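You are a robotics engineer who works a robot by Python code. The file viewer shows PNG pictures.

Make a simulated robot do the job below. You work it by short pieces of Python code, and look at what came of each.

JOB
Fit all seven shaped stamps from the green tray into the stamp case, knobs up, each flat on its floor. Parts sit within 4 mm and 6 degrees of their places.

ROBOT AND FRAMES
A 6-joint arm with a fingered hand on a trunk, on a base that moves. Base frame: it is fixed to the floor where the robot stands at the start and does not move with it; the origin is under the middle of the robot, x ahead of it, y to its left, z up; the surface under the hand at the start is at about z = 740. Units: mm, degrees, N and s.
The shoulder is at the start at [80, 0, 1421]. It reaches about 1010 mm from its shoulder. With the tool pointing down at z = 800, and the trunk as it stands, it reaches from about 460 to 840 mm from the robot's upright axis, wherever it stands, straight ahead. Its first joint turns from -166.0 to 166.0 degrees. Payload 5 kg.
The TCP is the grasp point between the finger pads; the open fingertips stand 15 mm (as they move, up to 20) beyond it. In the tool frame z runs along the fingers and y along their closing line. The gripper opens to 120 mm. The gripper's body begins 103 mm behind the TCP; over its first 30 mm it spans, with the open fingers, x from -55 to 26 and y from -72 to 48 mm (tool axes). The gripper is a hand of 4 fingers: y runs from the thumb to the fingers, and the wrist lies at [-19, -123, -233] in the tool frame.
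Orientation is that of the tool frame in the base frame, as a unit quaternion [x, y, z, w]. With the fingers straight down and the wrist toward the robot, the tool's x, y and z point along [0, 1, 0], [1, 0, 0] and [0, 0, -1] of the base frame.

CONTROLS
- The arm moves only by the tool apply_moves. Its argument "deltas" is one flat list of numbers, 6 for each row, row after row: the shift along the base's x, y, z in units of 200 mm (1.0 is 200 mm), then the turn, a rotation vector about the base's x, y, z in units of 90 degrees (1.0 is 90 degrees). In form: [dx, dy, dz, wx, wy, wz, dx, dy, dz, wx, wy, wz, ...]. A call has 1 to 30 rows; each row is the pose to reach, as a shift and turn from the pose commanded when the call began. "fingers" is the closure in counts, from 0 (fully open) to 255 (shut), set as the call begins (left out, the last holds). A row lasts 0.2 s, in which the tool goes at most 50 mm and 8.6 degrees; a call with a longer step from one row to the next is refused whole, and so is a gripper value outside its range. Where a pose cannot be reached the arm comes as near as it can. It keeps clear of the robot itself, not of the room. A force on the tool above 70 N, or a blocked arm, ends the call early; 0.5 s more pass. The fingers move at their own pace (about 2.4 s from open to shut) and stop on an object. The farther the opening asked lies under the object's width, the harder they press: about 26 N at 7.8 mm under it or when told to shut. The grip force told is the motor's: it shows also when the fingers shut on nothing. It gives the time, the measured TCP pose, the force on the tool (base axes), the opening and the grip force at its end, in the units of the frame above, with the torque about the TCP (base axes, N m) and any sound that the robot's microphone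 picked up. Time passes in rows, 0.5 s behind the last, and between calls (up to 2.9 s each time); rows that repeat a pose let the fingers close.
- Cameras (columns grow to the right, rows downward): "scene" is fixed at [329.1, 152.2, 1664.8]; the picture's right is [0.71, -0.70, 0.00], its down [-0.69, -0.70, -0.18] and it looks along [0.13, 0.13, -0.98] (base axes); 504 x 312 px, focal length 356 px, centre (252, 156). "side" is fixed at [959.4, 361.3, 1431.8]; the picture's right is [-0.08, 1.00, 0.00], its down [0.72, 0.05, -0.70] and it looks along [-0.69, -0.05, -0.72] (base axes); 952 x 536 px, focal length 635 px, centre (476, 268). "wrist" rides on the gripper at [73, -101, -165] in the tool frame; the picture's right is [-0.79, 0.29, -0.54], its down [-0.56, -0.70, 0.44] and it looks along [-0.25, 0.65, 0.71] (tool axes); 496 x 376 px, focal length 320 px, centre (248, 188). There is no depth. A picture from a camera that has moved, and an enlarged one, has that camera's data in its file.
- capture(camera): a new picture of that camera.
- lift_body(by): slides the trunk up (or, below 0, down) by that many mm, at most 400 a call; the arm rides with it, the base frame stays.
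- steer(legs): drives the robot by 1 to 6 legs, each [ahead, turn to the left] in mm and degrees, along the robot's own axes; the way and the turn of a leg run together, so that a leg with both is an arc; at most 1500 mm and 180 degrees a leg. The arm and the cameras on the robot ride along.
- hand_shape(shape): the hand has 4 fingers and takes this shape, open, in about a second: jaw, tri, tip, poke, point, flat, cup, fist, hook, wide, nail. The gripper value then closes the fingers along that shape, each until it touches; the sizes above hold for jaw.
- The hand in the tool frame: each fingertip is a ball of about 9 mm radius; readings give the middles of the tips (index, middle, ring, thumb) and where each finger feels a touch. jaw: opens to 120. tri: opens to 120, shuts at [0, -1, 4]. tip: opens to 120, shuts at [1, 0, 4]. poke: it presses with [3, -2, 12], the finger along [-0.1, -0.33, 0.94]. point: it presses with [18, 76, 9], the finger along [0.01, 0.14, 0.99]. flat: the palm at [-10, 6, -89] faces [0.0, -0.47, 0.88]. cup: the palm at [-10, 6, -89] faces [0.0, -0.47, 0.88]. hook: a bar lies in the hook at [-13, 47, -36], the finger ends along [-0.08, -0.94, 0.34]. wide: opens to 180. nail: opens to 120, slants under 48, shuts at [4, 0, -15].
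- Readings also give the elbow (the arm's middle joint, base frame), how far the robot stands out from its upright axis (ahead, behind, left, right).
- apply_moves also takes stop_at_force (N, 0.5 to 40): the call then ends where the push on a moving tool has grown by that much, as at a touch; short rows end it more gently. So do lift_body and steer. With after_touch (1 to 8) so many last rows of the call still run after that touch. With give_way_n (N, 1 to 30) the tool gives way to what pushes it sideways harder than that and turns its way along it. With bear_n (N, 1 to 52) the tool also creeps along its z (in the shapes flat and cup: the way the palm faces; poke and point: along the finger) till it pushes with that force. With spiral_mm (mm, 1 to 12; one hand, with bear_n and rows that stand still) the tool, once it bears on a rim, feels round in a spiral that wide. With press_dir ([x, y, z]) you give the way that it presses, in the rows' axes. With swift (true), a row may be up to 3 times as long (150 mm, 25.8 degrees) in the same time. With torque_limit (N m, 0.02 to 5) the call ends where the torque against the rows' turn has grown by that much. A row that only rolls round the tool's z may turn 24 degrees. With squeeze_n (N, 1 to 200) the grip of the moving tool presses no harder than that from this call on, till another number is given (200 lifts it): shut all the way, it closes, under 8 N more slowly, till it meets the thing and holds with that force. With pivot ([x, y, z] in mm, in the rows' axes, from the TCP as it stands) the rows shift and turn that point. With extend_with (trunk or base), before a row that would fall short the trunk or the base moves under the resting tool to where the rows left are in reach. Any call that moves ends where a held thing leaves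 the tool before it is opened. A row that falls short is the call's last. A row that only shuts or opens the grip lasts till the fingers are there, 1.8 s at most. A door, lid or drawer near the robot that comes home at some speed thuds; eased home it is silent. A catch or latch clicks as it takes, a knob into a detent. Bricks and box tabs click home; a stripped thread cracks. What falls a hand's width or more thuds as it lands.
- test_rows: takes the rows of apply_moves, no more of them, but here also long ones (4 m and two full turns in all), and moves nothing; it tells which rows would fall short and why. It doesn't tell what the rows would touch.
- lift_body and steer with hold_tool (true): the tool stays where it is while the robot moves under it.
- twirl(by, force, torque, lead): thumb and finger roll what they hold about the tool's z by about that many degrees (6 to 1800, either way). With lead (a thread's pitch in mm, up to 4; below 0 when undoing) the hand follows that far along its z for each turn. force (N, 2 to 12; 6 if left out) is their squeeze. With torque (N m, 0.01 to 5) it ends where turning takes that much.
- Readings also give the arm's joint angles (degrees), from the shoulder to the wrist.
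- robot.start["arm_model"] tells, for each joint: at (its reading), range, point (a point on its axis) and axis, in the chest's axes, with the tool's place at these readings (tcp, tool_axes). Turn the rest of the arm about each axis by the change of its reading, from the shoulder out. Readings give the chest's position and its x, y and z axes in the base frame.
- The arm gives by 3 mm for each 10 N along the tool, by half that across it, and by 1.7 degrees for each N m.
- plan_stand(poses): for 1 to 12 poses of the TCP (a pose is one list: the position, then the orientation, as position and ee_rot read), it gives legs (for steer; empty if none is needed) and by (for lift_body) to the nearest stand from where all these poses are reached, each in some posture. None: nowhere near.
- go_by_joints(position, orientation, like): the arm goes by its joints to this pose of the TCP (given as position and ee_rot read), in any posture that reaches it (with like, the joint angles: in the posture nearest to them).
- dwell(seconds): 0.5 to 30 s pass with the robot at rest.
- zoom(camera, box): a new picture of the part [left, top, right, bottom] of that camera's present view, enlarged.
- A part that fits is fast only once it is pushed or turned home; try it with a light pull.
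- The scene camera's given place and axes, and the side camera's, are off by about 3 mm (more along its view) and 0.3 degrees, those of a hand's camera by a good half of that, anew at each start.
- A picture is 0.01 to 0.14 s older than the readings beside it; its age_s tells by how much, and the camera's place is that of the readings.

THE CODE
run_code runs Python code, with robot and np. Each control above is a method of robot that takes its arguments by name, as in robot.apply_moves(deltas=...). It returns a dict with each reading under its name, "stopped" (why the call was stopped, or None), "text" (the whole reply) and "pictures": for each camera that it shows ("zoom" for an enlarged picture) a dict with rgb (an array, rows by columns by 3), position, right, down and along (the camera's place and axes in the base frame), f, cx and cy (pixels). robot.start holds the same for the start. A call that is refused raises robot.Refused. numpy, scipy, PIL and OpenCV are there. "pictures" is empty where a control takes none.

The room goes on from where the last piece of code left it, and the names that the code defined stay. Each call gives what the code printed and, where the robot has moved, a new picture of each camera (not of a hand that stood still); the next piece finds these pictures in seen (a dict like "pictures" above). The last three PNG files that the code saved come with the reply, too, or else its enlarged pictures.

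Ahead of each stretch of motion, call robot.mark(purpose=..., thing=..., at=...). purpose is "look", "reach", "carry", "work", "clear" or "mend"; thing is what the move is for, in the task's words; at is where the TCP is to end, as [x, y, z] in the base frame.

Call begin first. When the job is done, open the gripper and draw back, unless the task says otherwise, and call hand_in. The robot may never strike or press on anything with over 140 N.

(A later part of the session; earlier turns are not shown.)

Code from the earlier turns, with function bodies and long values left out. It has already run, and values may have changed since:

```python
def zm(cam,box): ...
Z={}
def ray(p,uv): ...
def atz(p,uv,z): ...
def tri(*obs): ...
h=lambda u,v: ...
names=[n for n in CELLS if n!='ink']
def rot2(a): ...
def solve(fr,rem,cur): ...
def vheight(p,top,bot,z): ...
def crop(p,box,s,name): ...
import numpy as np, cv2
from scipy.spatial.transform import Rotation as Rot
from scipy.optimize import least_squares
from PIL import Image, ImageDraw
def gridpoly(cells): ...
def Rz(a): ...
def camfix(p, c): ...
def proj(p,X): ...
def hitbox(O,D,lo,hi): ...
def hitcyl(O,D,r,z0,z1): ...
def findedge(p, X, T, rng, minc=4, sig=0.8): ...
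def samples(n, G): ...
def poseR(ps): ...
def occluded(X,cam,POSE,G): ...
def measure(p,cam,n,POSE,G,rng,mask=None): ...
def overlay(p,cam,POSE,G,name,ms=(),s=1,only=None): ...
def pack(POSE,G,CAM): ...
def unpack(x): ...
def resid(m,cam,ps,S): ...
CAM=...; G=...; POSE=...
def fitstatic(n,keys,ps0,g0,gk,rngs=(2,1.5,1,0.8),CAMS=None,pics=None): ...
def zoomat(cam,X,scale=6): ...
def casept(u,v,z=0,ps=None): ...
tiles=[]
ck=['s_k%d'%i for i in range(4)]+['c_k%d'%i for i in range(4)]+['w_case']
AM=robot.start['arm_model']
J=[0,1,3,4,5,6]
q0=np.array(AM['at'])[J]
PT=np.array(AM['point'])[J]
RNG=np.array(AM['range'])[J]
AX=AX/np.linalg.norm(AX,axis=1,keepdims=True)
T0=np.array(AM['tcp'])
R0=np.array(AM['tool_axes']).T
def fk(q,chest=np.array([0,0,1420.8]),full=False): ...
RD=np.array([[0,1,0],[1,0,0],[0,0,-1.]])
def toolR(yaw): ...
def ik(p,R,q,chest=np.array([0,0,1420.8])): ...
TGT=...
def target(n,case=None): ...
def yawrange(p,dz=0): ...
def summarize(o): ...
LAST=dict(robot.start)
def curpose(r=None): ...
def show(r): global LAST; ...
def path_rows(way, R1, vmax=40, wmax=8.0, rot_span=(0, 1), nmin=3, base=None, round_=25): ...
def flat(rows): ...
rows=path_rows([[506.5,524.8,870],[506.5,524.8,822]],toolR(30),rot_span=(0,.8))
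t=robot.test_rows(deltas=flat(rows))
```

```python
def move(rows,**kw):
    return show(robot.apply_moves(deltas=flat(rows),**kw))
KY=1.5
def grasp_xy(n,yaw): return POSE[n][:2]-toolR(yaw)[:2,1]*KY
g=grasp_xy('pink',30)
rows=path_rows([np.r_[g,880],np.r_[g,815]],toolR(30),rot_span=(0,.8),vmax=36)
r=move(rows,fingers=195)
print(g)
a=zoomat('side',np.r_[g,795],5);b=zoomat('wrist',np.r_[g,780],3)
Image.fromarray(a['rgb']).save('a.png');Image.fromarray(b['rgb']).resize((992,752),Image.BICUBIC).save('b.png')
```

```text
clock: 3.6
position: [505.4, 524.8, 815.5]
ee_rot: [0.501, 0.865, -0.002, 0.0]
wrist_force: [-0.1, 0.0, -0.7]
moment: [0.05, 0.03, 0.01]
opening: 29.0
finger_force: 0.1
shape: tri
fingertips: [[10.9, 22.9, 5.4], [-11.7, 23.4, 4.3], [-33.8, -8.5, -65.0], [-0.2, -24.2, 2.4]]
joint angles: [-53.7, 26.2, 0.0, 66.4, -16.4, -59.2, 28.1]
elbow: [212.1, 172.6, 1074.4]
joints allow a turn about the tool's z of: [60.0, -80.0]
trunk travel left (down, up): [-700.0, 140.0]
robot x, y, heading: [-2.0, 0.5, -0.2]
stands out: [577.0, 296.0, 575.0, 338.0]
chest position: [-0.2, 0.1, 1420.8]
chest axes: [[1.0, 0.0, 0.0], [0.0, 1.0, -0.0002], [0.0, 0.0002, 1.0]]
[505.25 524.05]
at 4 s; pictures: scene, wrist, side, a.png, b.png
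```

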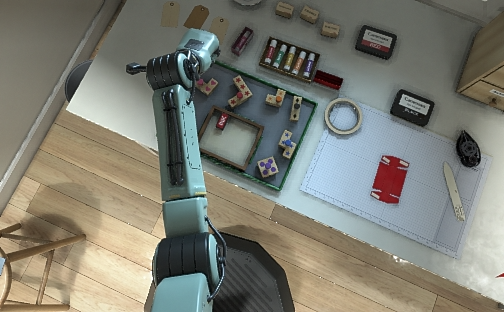

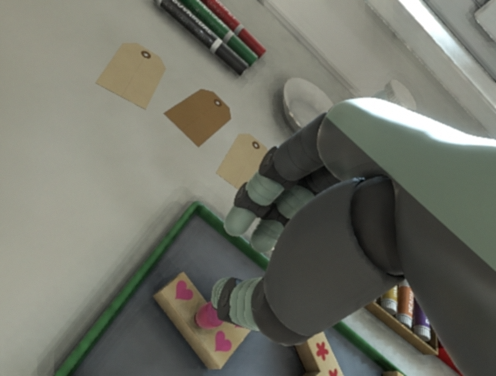

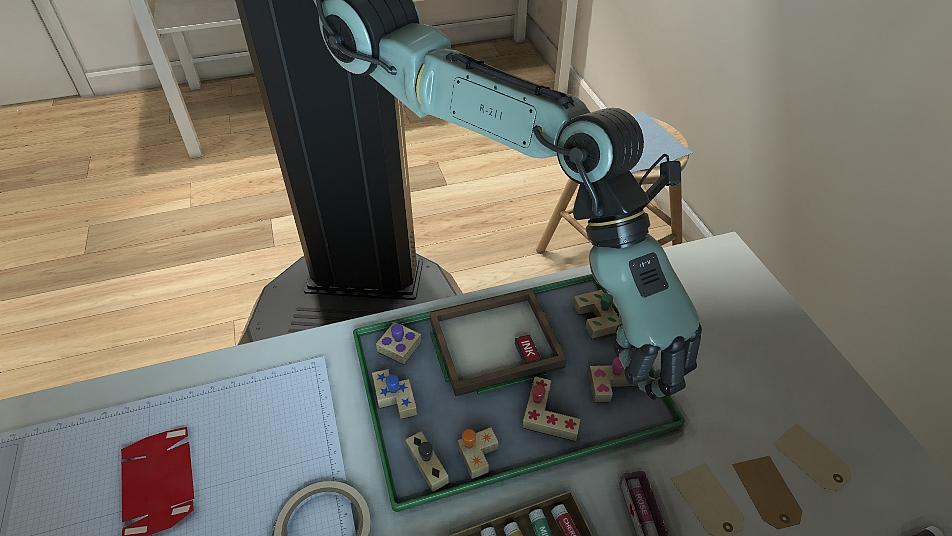

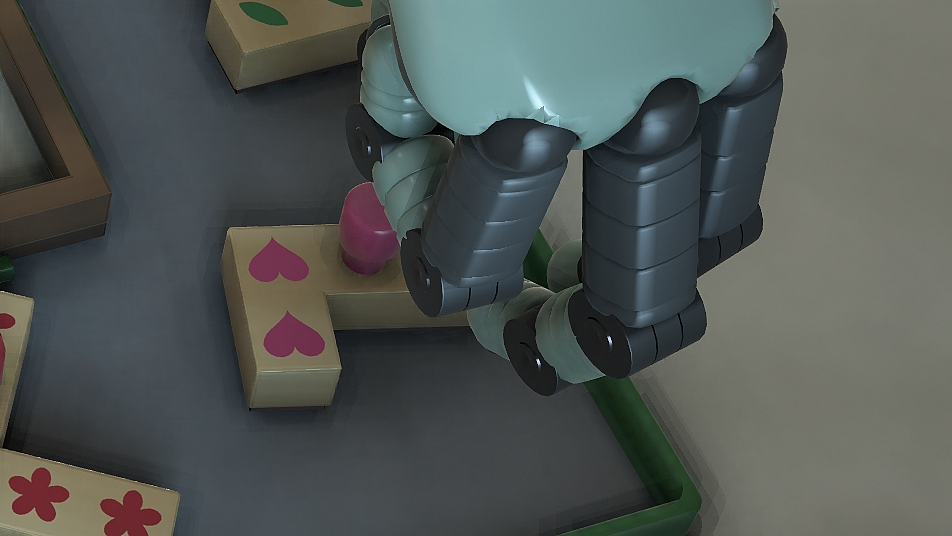

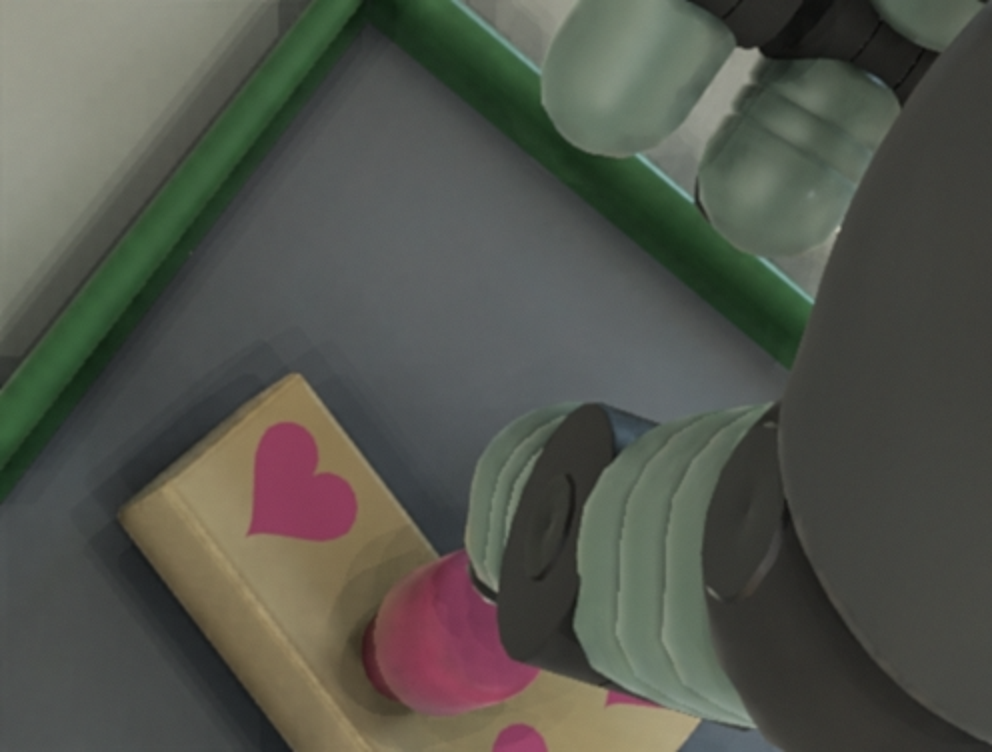

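```python
def toolplane(p,uv,x,r=None):
    P,R=curpose(r);o,d=ray(p,uv);o=(o-P)@R;d=d@R
    return o+d*(x-o[0])/d[0]
ca=camfix(a,CAM['s']);cb=camfix(b,CAM['w'])
print('mid DIP',toolplane(ca,(528,358),-21),'PIP',toolplane(ca,(596,335),-22))
print('thumb IP',toolplane(cb,h(548,527),10),'next',toolplane(cb,h(748,520),11))
Z['w1_pink']=zoomat('wrist',np.r_[POSE['pink'][:2],766],2.6)
Z['w1_pink_r']=dict(LAST)
ps,g_,c,ms,cams=fitstatic('pink',['w1_pink'],POSE['pink'],G,[],rngs=(2,1.5,1))
print(ps,POSE['pink'])
overlay(Z['w1_pink'],cams['w1_pink'],POSE,G,'a.png',s=2)
P,R=curpose()
im=Image.fromarray(b['rgb']).resize((992,752),Image.BICUBIC);d=ImageDraw.Draw(im)
for t in LAST['fingertips']:
    X=P+R@np.array(t);u=proj(cb,X)*2;rr=2*9*cb['f']/((X-cb['position'])@cb['along']);d.ellipse([u[0]-rr,u[1]-rr,u[0]+rr,u[1]+rr],outline=(255,255,0))
im.save('b.png')
```

```text
mid DIP [-21.    39.55  -8.84] PIP [-22.    54.7  -39.62]
thumb IP [ 10.   -36.01 -17.8 ] next [ 11.   -43.64 -52.89]
[508.93 524.87 762.17   3.98] [506.55 524.8  765.55   3.68]
at 4 s; pictures: a.png, b.png
```

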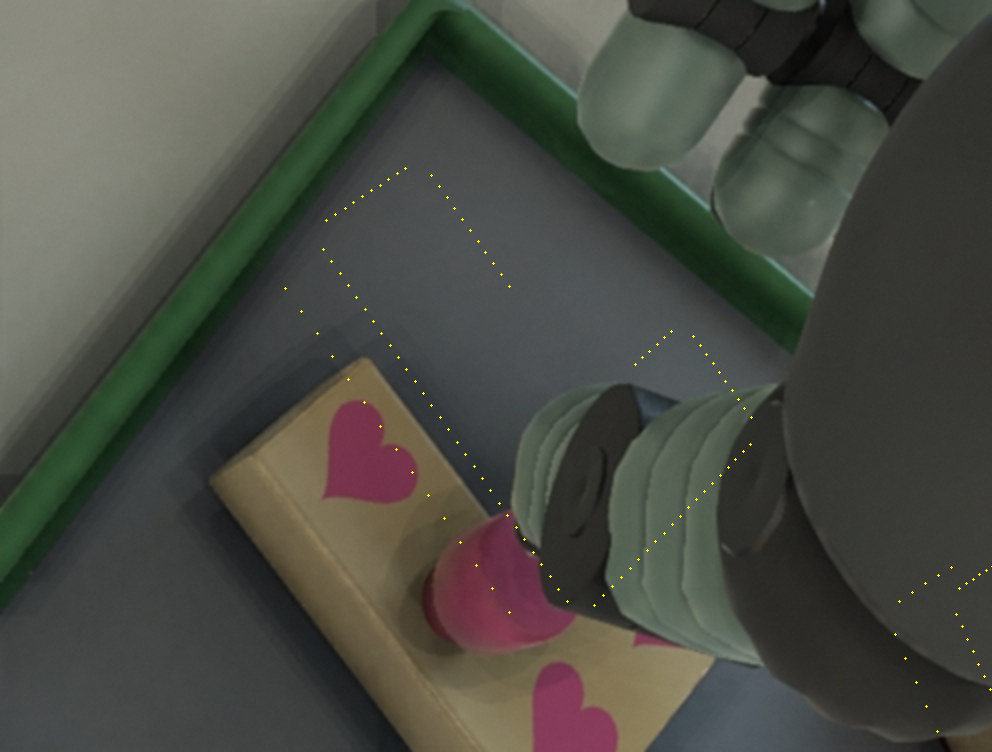

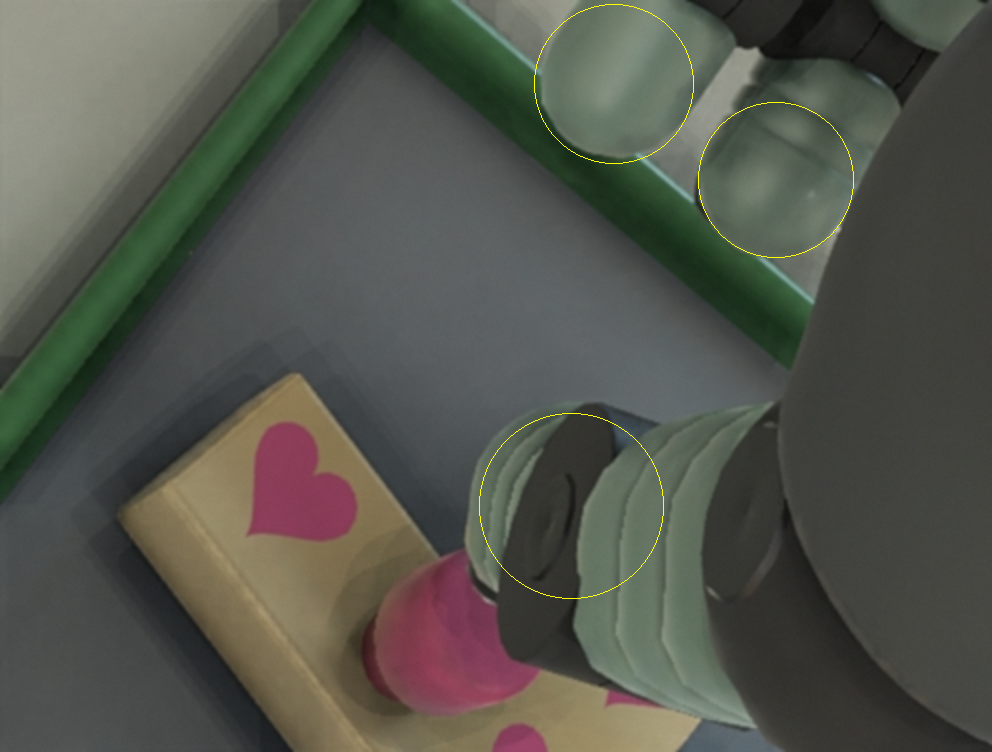

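```python
print([atz(ca,u,765.55) for u in[(228,227),(256,370),(341,368),(325,293)]])
p1=atz(ca,(228,227),765.55);p2=atz(ca,(256,370),765.55)
th=np.degrees(np.arctan2(*(p2-p1)[1::-1]));print(th)
k=p1[:2]-rot2(th)@np.array([-10.5,-32.5]);print(k)
def fitpose(n,pics,ps0,free=(0,1,3),rngs=(2,1.5,1,.8),masks=None,cams=None,prior=None,verbose=True):
    ps=np.array(ps0,float);free=list(free)
    cams=cams or {k:camfix(p,CAM[k[0]]) for k,p in pics.items()}
    for rng in rngs:
        P=dict(POSE);P[n]=ps
        ms=[(k,measure(p,cams[k],n,P,G,rng,mask=(masks or {}).get(k))) for k,p in pics.items()];S=samples(n,G)
        def f(x):
            q=ps.copy();q[free]=x;r=[]
            for k,m in ms:
                e=resid(m,cams[k],q,S)/0.25;r.append(np.sign(e)*np.sqrt(np.log1p(e*e))*np.array([1,.6,.6])[m['kind']])
            if prior is not None:r.append((q-prior[0])/prior[1])
            return np.concatenate(r)
        o=least_squares(f,ps[free],max_nfev=30);ps[free]=o.x
    if verbose:print(n,ps,[(k,len(m['i']),int((abs(resid(m,cams[k],ps,S))<.25).sum())) for k,m in ms])
    return ps,ms,cams
old=POSE['pink'].copy()
sp=zoomat('side',np.r_[k,766]);cp=zoomat('scene',np.r_[k,766])
ps,ms,cams=fitpose('pink',{'s':sp},np.r_[k,765.55,th])
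fitpose('pink',{'c':cp},ps);fitpose('pink',{'w':Z['w1_pink']},ps)
POSE['pink']=ps;print('moved',ps-old)
for n in ['green','red','orange','black','blue','purple']:
    q=fitpose(n,{'s':zoomat('side',POSE[n][:3])},POSE[n],verbose=False)[0];print(n,q-POSE[n])
q=fitpose('case',{'s':zoomat('side',POSE['case'][:3],4)},POSE['case'],verbose=False)[0];print('case',q-POSE['case'])
overlay(sp,cams['s'],POSE,G,'a.png');overlay(Z['w1_pink'],camfix(Z['w1_pink'],CAM['w']),POSE,G,'b.png',s=2);overlay(cp,camfix(cp,CAM['c']),POSE,G,'c.png',s=2)
```

```text
[array([477.36, 470.71, 765.55]), array([519.42, 475.53, 765.55]), array([517.21, 496.3 , 765.55]), array([495.51, 493.89, 765.55])]
6.547258635226628
[484.09 504.19]
pink [484.09 504.26 765.55   6.59] [('s', 98, 86)]
pink [484.08 504.24 765.55   6.48] [('c', 107, 89)]
pink [484.9  504.16 765.55   7.12] [('w', 64, 46)]
moved [-22.46 -20.54   0.     2.92]
green [-0.04  0.01  0.   -0.  ]
red [ 0.03 -0.    0.    0.  ]
orange [-0.09  0.07  0.   -0.1 ]
black [-0.03  0.    0.    0.03]
blue [-0.01 -0.09  0.    0.33]
purple [-0.01  0.    0.    0.05]
case [0.02 0.03 0.   0.11]
at 4 s; pictures: a.png, b.png, c.png
```

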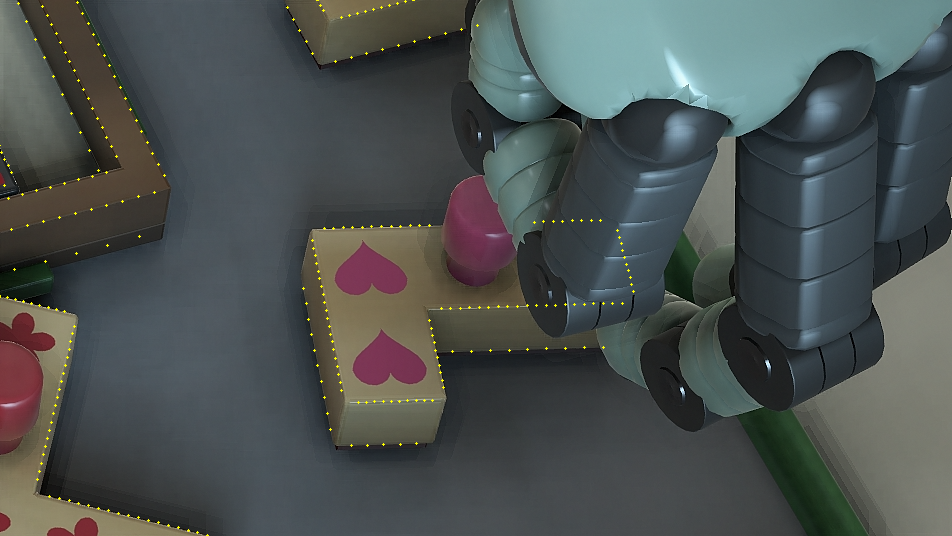

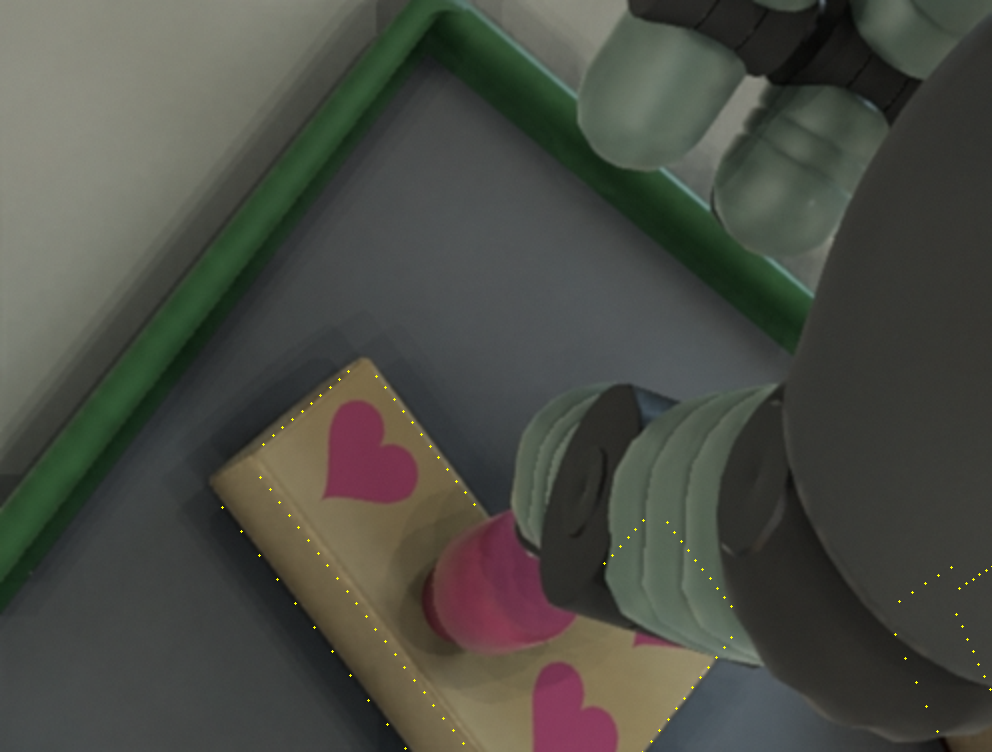

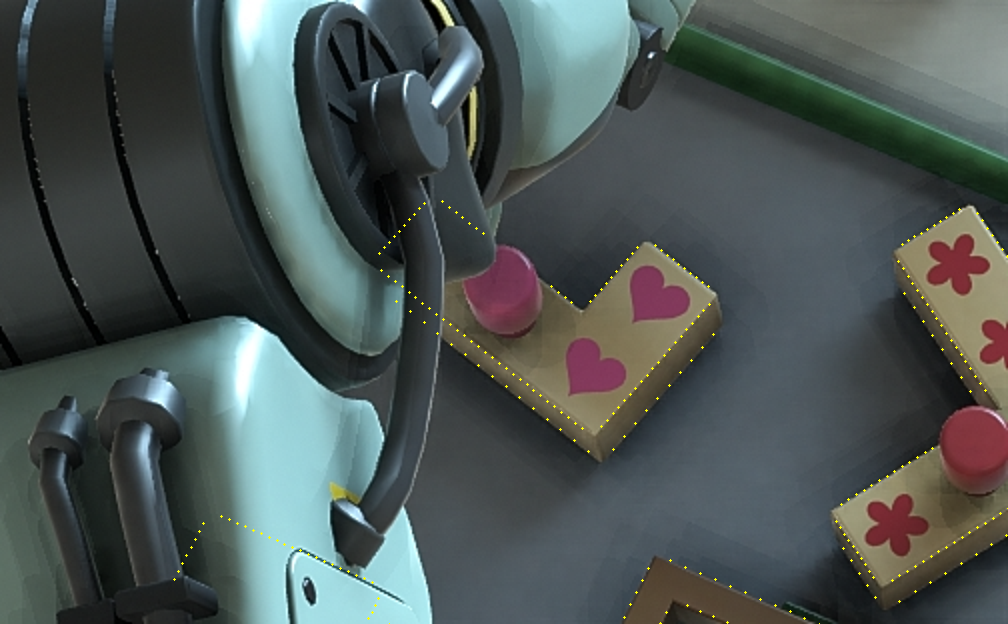

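```python
g=grasp_xy('pink',30)+np.array([.4,0])
robot.mark(purpose='reach',thing='pink stamp',at=[float(g[0]),float(g[1]),784])
rows=path_rows([np.r_[g,810],np.r_[g,784]],toolR(30),vmax=14,round_=8)
r=move(rows)
print(g,len(rows))
a=zoomat('side',np.r_[g,775],6);b=zoomat('wrist',np.r_[g,770],2.6)
fitpose('pink',{'s':a},POSE['pink']);fitpose('pink',{'w':b},POSE['pink'])
Image.fromarray(a['rgb']).save('a.png');Image.fromarray(b['rgb']).resize((992,752),Image.BICUBIC).save('b.png')
```

```text
clock: 5.4
position: [481.9, 504.0, 783.4]
ee_rot: [0.498, 0.867, -0.001, 0.0]
wrist_force: [-0.4, 0.5, 0.0]
moment: [-0.02, 0.03, 0.0]
opening: 29.0
finger_force: 0.0
shape: tri
fingertips: [[10.9, 22.9, 5.4], [-11.7, 23.4, 4.3], [-33.8, -8.5, -65.0], [-0.2, -24.2, 2.4]]
joint angles: [-54.2, 21.3, 0.0, 68.7, -17.0, -56.6, 29.0]
elbow: [188.7, 148.8, 1054.3]
joints allow a turn about the tool's z of: [60.0, -90.0]
trunk travel left (down, up): [-700.0, 140.0]
robot x, y, heading: [-2.0, 0.5, -0.2]
stands out: [554.0, 296.0, 554.0, 338.0]
chest position: [-0.2, 0.1, 1420.8]
chest axes: [[1.0, 0.0, 0.0], [0.0, 1.0, -0.0002], [0.0, 0.0002, 1.0]]
[483.19 503.51] 7
pink [484.06 504.3  765.55   6.51] [('s', 91, 71)]
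pink [484.37 504.88 765.55   6.13] [('w', 66, 38)]
at 5 s; pictures: scene, wrist, side, a.png, b.png
```

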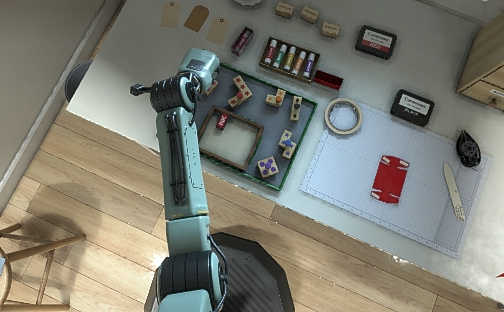

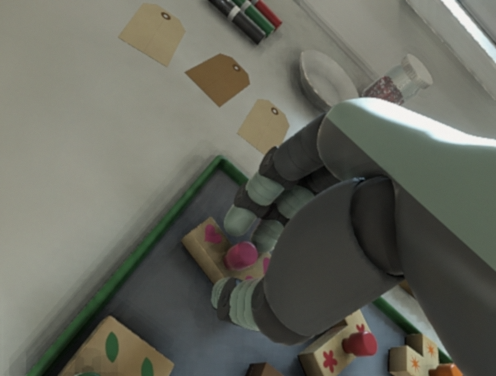

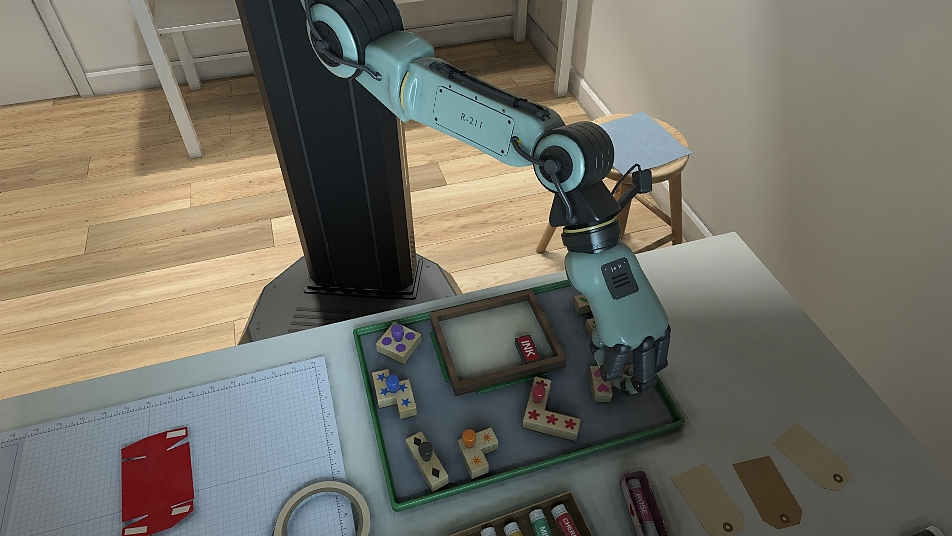

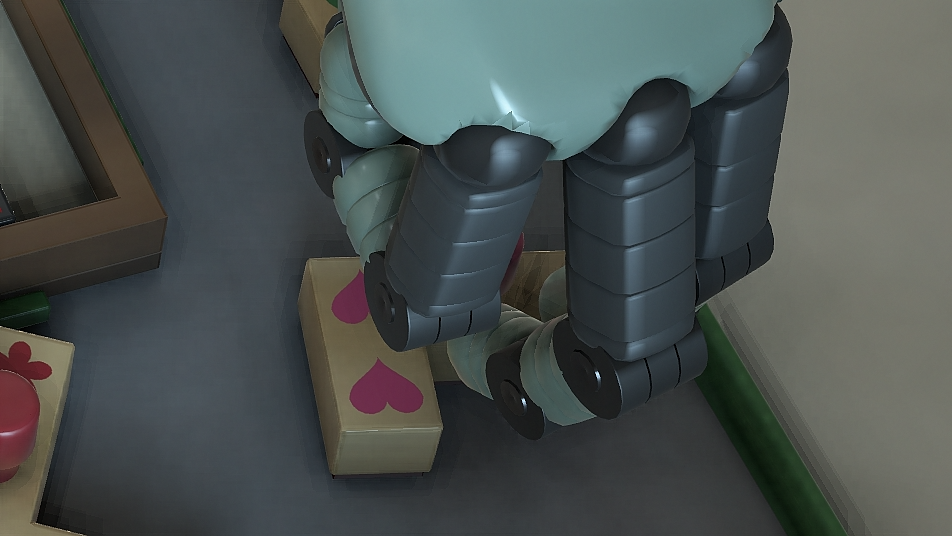

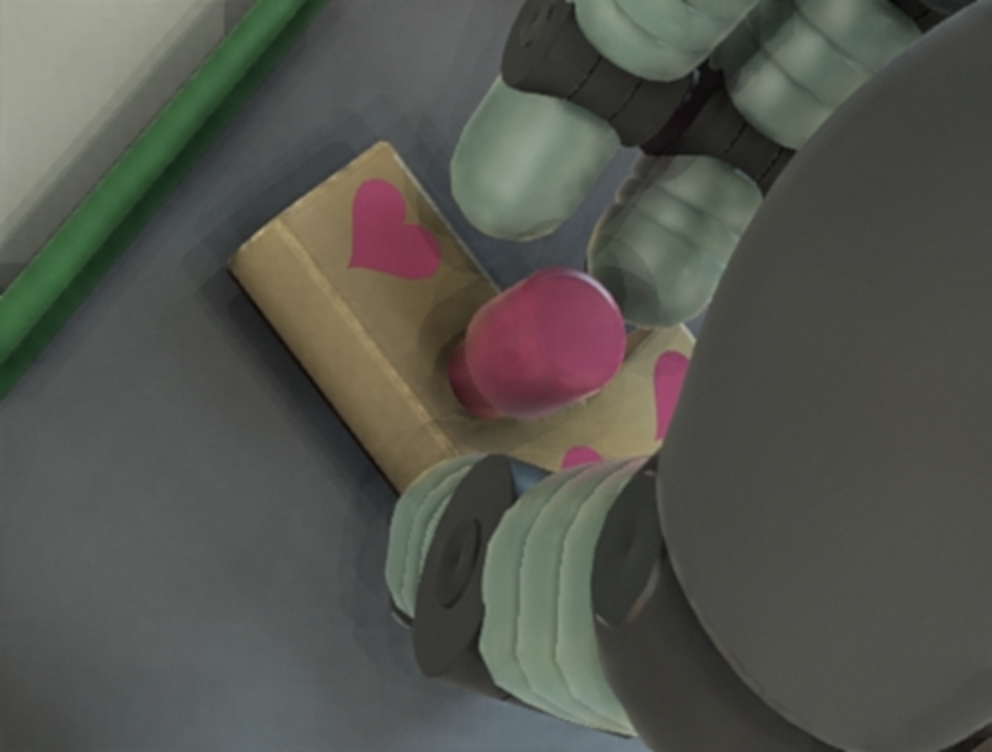

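```python
d=np.array([1.2,-0.2,0.3])/200
r=move([np.r_[d,0,0,0]]*4,fingers=255,squeeze_n=14)
a=zoomat('side',np.r_[g,775],6);b=zoomat('wrist',np.r_[g,770],2.6)
fitpose('pink',{'s':a},POSE['pink']);fitpose('pink',{'w':b},POSE['pink'])
Image.fromarray(a['rgb']).save('a.png');Image.fromarray(b['rgb']).resize((992,752),Image.BICUBIC).save('b.png')
```

```text
clock: 6.7
position: [483.7, 503.9, 783.4]
ee_rot: [0.498, 0.867, -0.001, 0.0]
wrist_force: [-0.4, -0.1, 0.4]
mean force: [-0.04, 0.02, 0.32]
moment: [0.0, -0.03, 0.0]
opening: 6.3
finger_force: 9.8
shape: tri
fingertips: [[11.5, 13.0, 4.8], [-10.3, 10.4, 5.1], [-33.8, -8.5, -65.0], [0.0, -16.0, 3.5]]
touch: [[5.9, 6.2, 4.7], [-4.5, 5.0, 4.8], -, [0.7, -7.1, 4.3]]
joint angles: [-54.1, 21.3, 0.0, 68.7, -16.9, -56.6, 28.9]
elbow: [188.7, 148.8, 1054.3]
joints allow a turn about the tool's z of: [60.0, -90.0]
trunk travel left (down, up): [-700.0, 140.0]
robot x, y, heading: [-2.0, 0.5, -0.2]
stands out: [548.0, 296.0, 551.0, 338.0]
chest position: [-0.2, -0.1, 1420.8]
chest axes: [[1.0, 0.0, 0.0], [0.0, 1.0, -0.0001], [0.0, 0.0001, 1.0]]
pink [482.96 503.87 765.55   7.6 ] [('s', 86, 53)]
pink [482.56 502.93 765.55   7.56] [('w', 66, 49)]
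at 7 s; pictures: scene, wrist, side, a.png, b.png
```

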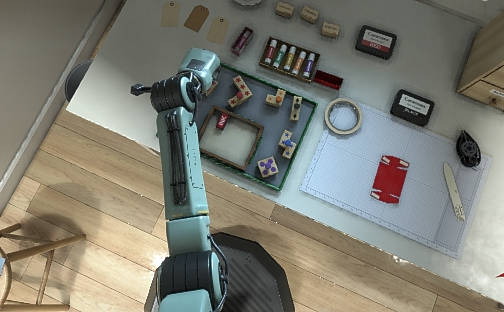

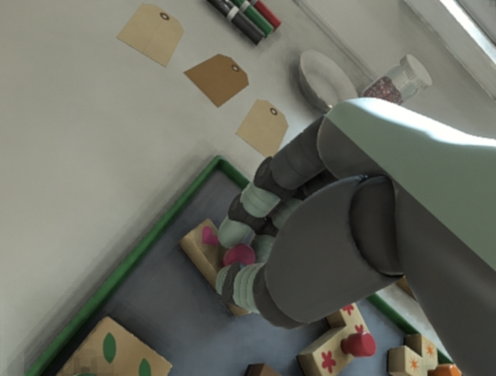

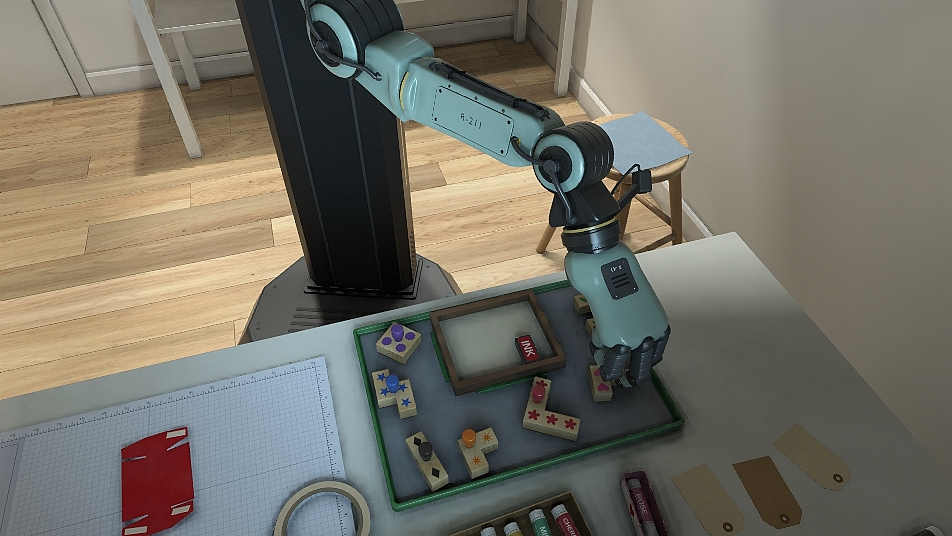

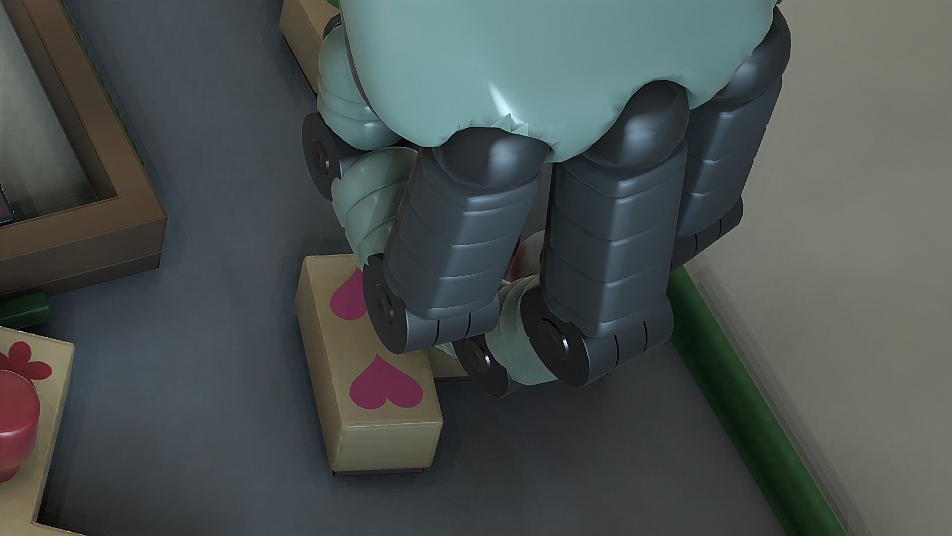

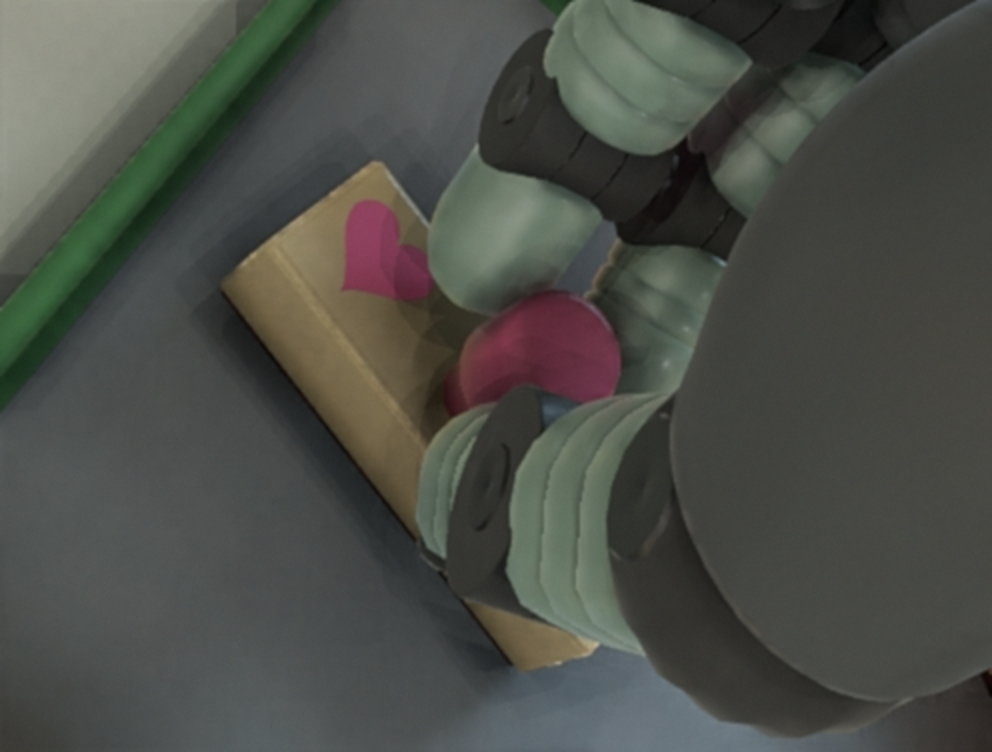

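```python
def yawof(R): return np.degrees(np.arctan2(R[1,1],R[0,1]))
def plan_place(n,ps,zt,bias=(0,0)):
    # TCP pose that puts the held piece (pose ps) level on its target with top at zt
    P,R=curpose();T=target(n);T[:2]+=rot2(POSE['case'][3])@np.array(bias,float)
    Rn=Rz(T[3])@poseR(ps).T
    return np.r_[T[:2],zt]+Rn@(P-ps[:3]),Rn@R
POSE['pink']=np.array([483.0,503.8,765.55,7.6])
p1,R1=plan_place('pink',POSE['pink'],789.5)
P,R=curpose();print(p1,yawof(R1))
robot.mark(purpose='carry',thing='pink stamp',at=[float(p1[0]),float(p1[1]),789])
rows=path_rows([np.r_[P[:2],830],np.r_[p1[:2],830],p1],R1,vmax=32,rot_span=(.15,.85),round_=22)
r=move(rows)
a=zoomat('side',p1-[0,0,20],6);b=zoomat('wrist',p1-[0,0,20],2.2)
Image.fromarray(a['rgb']).save('a.png');Image.fromarray(b['rgb']).resize((992,752),Image.BICUBIC).save('b.png')
```

```text
[408.83 302.44 807.35] 44.301705614482046
clock: 9.4
position: [410.8, 301.9, 809.7]
ee_rot: [0.39, 0.921, 0.001, -0.003]
wrist_force: [-0.6, 0.0, -0.1]
moment: [-0.06, -0.03, 0.0]
opening: 5.1
finger_force: 10.1
shape: tri
fingertips: [[12.5, 12.4, 5.4], [-12.8, 10.6, 3.5], [-33.8, -5.4, -77.9], [-0.5, -13.5, 2.9]]
touch: [[8.3, 6.9, 5.1], [-4.8, 5.9, 4.5], -, [1.4, -5.6, 4.2]]
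joint angles: [-38.3, -7.7, 0.0, 109.1, 4.2, -64.6, -6.3]
elbow: [65.3, -9.3, 1012.9]
joints allow a turn about the tool's z of: [110.0, -110.0]
trunk travel left (down, up): [-700.0, 140.0]
robot x, y, heading: [-2.0, 0.5, -0.2]
stands out: [478.0, 296.0, 353.0, 338.0]
chest position: [-0.1, -0.1, 1420.8]
chest axes: [[1.0, 0.0, -0.0001], [0.0, 1.0, -0.0001], [0.0001, 0.0001, 1.0]]
at 9 s; pictures: scene, wrist, side, a.png, b.png
```

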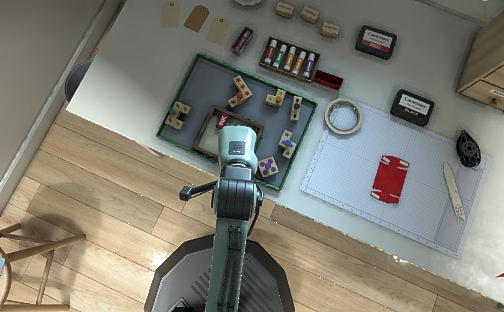

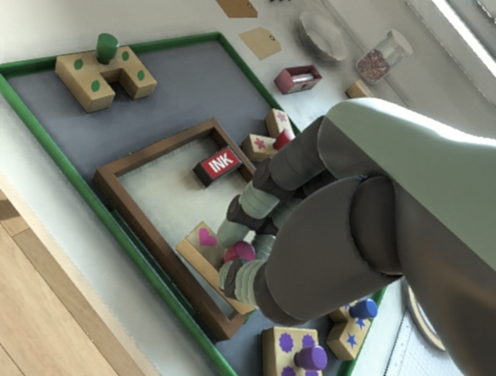

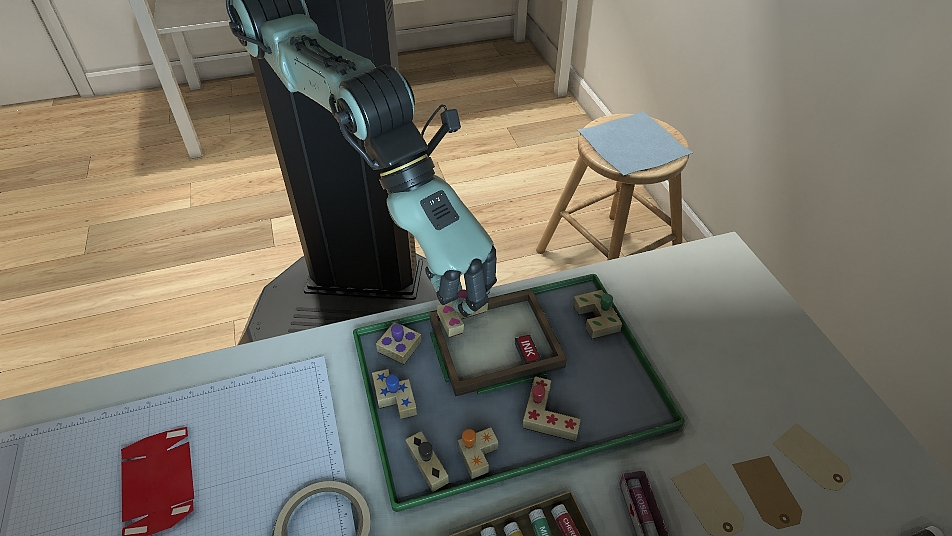

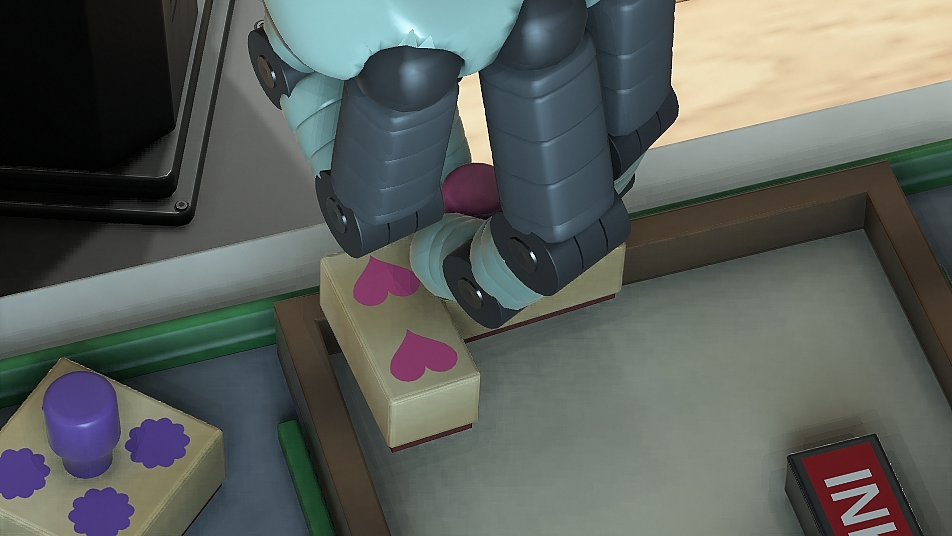

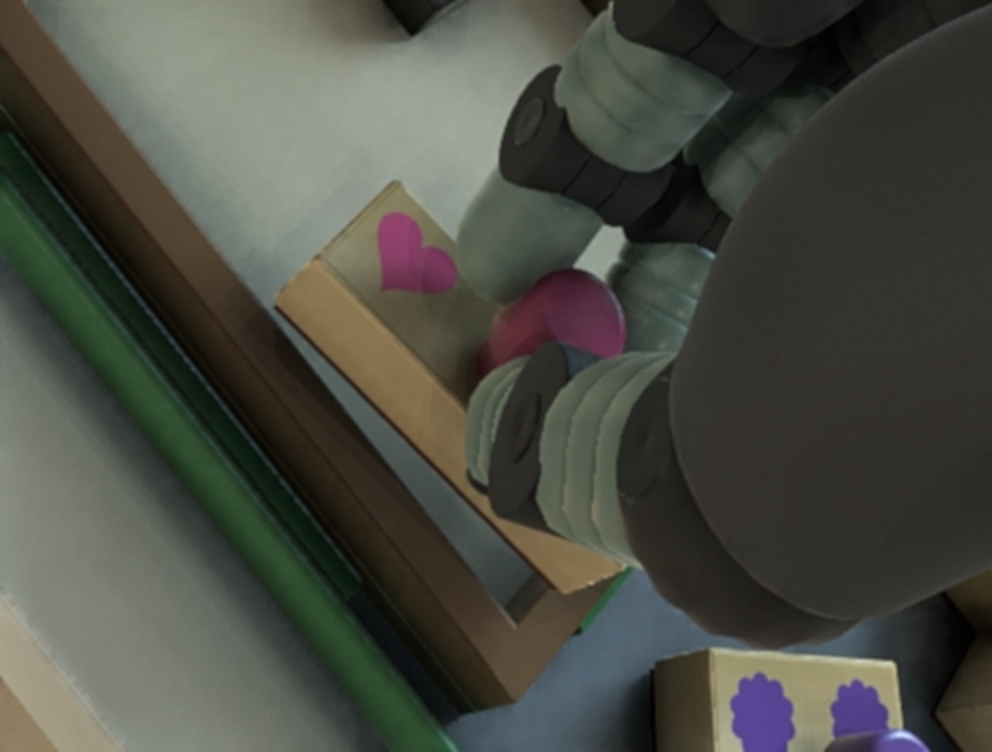

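```python
def segdist(O,D,a,b):
    # distance between rays O+tD (t>0) and the segment ab
    best=np.full(len(O),1e9)
    for s in np.linspace(0,1,9):
        v=a+(b-a)*s-O;t=np.maximum((v*D).sum(1),0);best=np.minimum(best,np.linalg.norm(v-t[:,None]*D,axis=1))
    return best
def handcaps(r):
    f=np.array(r['fingertips']);C=[]
    for t in f[:2]:
        dip=t+[0,17,-13];pip=np.array([t[0]*1.1,t[1]*.8+36,-40]);C+=[(t,dip,10),(dip,pip,11.5),(pip,np.array([t[0],30,-90]),13)]
    t=f[3];ip=t+[0,-12,-20];mp=np.array([0,t[1]*.6-28,-53]);C+=[(t,ip,11),(ip,mp,13),(mp,np.array([0,-35,-100]),24)]
    C+=[(f[2],np.array([-34,15,-35]),12),(np.array([-34,15,-35]),np.array([-34,28,-40]),12),(np.array([-34,28,-40]),np.array([-34,28,-90]),13)]
    C+=[(np.array([-15,5,-110]),np.array([-19,-60,-170]),42)]
    P,R=curpose(r);return [(P+R@a,P+R@b,rr) for a,b,rr in C]
def handmask(r):
    C=handcaps(r)
    def m(X,cam):
        D=cam['position']-X;D/=np.linalg.norm(D,axis=1,keepdims=True);ok=np.ones(len(X),bool)
        for a,b,rr in C: ok&=segdist(X,D,a,b)>rr
        return ok
    return m
def grab(n,ps,wscale=2.6,scene=True):
    pics={'s':zoomat('side',ps[:3]-[0,0,8],6),'s2':zoomat('side',POSE['case'][:3],4.5),'w':zoomat('wrist',ps[:3]-[0,0,8],wscale)}
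    if scene:pics['c']=zoomat('scene',ps[:3],6)
    for i,bx in enumerate([[0,0,200,152],[150,0,350,152],[0,112,200,264],[150,112,350,264],[0,224,200,376],[230,224,430,376]]):
        pics['w%d'%i]=zm('wrist',bx)
    return pics
def robust(e,m,s=0.25):
    e=e/s;return np.sign(e)*np.sqrt(np.log1p(e*e))*np.array([1,.6,.6])[m['kind']]
def regwrist(pics,r,skip,rngs=(2.5,1.5,1,.8)):
    c=CAM['w'].copy();mask=handmask(r);keys=[k for k in pics if k[0]=='w'];stat=[n for n in POSE if n not in skip and n!='ink']
    SS={n:samples(n,G) for n in stat}
    for rng in rngs:
        ms=[(k,measure(pics[k],camfix(pics[k],c),n,POSE,G,rng,mask)) for k in keys for n in stat]
        ms=[(k,m) for k,m in ms if len(m['i'])>3]
        def f(x):
            cams={k:camfix(pics[k],x) for k in keys}
            return np.concatenate([robust(resid(m,cams[k],POSE[m['n']],SS[m['n']]),m)*.5 for k,m in ms]+[(x-CAM['w'])/[.8,.8,.8,.15,.15,.15]])
        c=least_squares(f,c,max_nfev=20).x
    st={}
    for k,m in ms: st.setdefault(m['n'],[]).extend(abs(resid(m,camfix(pics[k],c),POSE[m['n']],SS[m['n']])))
    print('wrist reg',c,{n:(len(v),round(float(np.median(v)),2)) for n,v in st.items()})
    return c
RH=dict(LAST);P,R=curpose()
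ps0=np.r_[P[:2]+R[:2,:2]@[1.5,2],P[2]-18,21.6,0,0];POSE['pink']=ps0
pics=grab('pink',ps0)
cw=regwrist(pics,RH,['pink'])
cams={k:camfix(p,cw if k[0]=='w' else CAM[k[0]]) for k,p in pics.items()}
overlay(pics['s'],cams['s'],POSE,G,'a.png');overlay(pics['w'],cams['w'],POSE,G,'b.png',s=2);overlay(pics['w2'],cams['w2'],POSE,G,'c.png',s=2)
```

```text
wrist reg [-0.35  0.09  0.83 -0.09 -0.1   0.21] {'case': (499, 0.24), 'green': (139, 0.07), 'red': (135, 0.12), 'purple': (14, 0.14), 'blue': (27, 0.1)}
at 9 s; pictures: a.png, b.png, c.png
```

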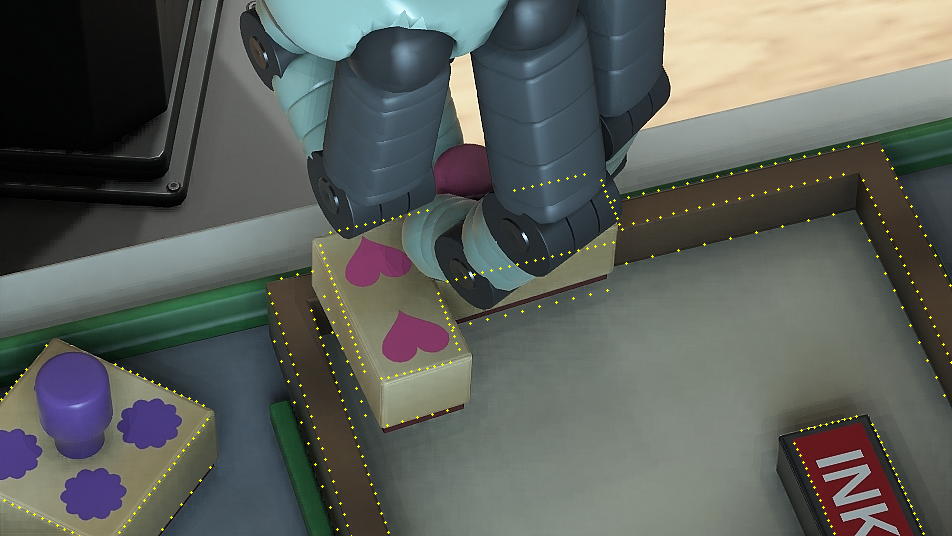

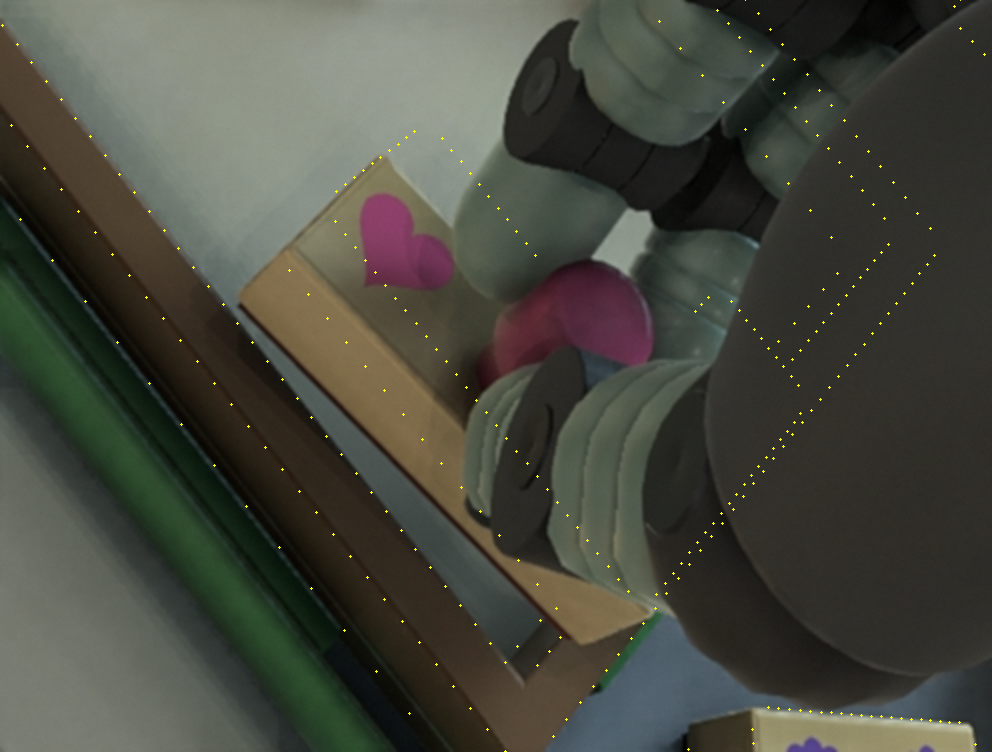

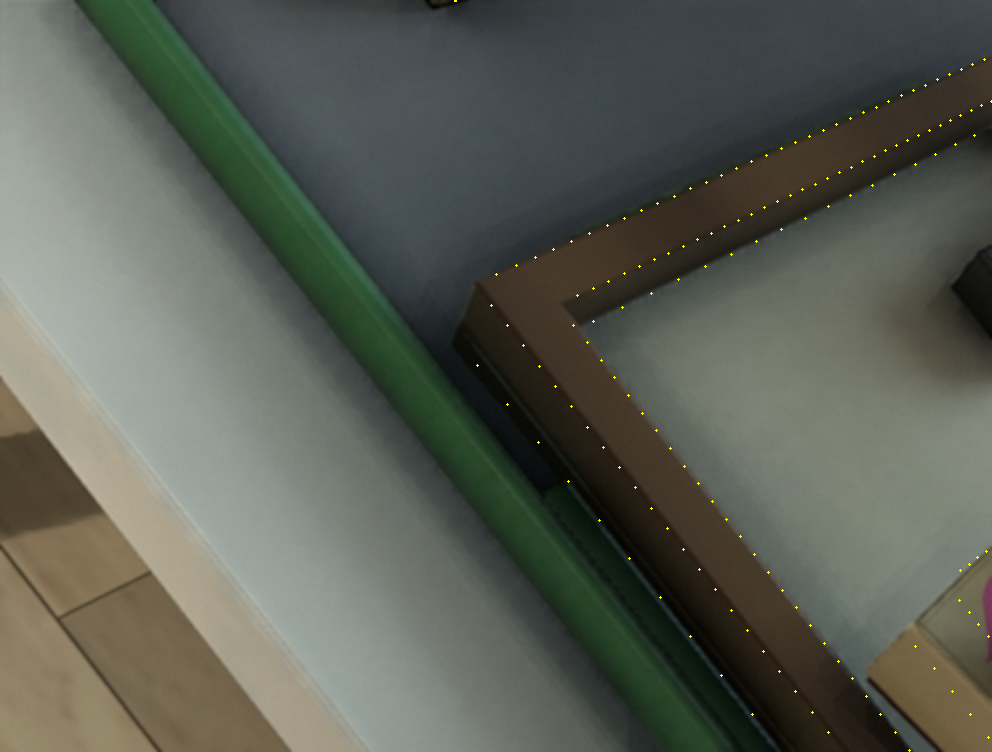

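```python
def fitpts(ps0,obs,cams):
    def f(x):
        return np.concatenate([(proj(cams[k],x[:3]+poseR(x)@np.array(L,float))-uv)/(cams[k]['f']/np.linalg.norm(cams[k]['position']-x[:3])) for k,L,uv in obs])
    o=least_squares(f,ps0);print('pts',o.x,np.abs(o.fun).max());return o.x
obs=[('s',(-10.5,-32.5,0),(312,238)),('s',(32.5,-32.5,0),(383,382)),('s',(32.5,-11.5,0),(472,353)),('s',(32.5,-32.5,-16.3),(383,430)),('s',(10.5,32.5,-16.3),(614,271)),
('w',(10.5,32.5,0),h(386,154)),('w',(-10.5,32.5,0),h(293,246)),('w',(-10.5,32.5,-16.3),h(238,298)),('w',(-10.5,-32.5,-16.3),h(583,645)),('w',(-10.5,-32.5,0),h(654,612))]
ps=fitpts(ps0,obs,cams)
mk=handmask(RH)
ps,ms,_=fitpose('pink',{k:pics[k] for k in('s','w')},ps,free=range(6),rngs=(1,.8,.7),masks={'s':mk,'w':mk},cams=cams)
POSE['pink']=ps
overlay(pics['s'],cams['s'],POSE,G,'a.png',ms=[m for k,m in ms if k=='s'],s=2,only=['pink']);overlay(pics['w'],cams['w'],POSE,G,'b.png',s=2,ms=[m for k,m in ms if k=='w'],only=['pink'])
print(target('pink'))
P,R=curpose();print('in tool',(ps[:3]-P)@R,(poseR(ps)[:,2])@R)
```

```text
pts [408.45 302.74 790.72  27.68  -2.54   1.04] 0.7685747034076806
pink [407.95 302.79 789.46  27.31  -3.01   0.62] [('s', 61, 51), ('w', 45, 26)]
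[408.18 302.17 764.76  21.65]
in tool [ 2.5  -1.42 20.26] [ 0.04  0.04 -1.  ]
at 9 s; pictures: a.png, b.png
```

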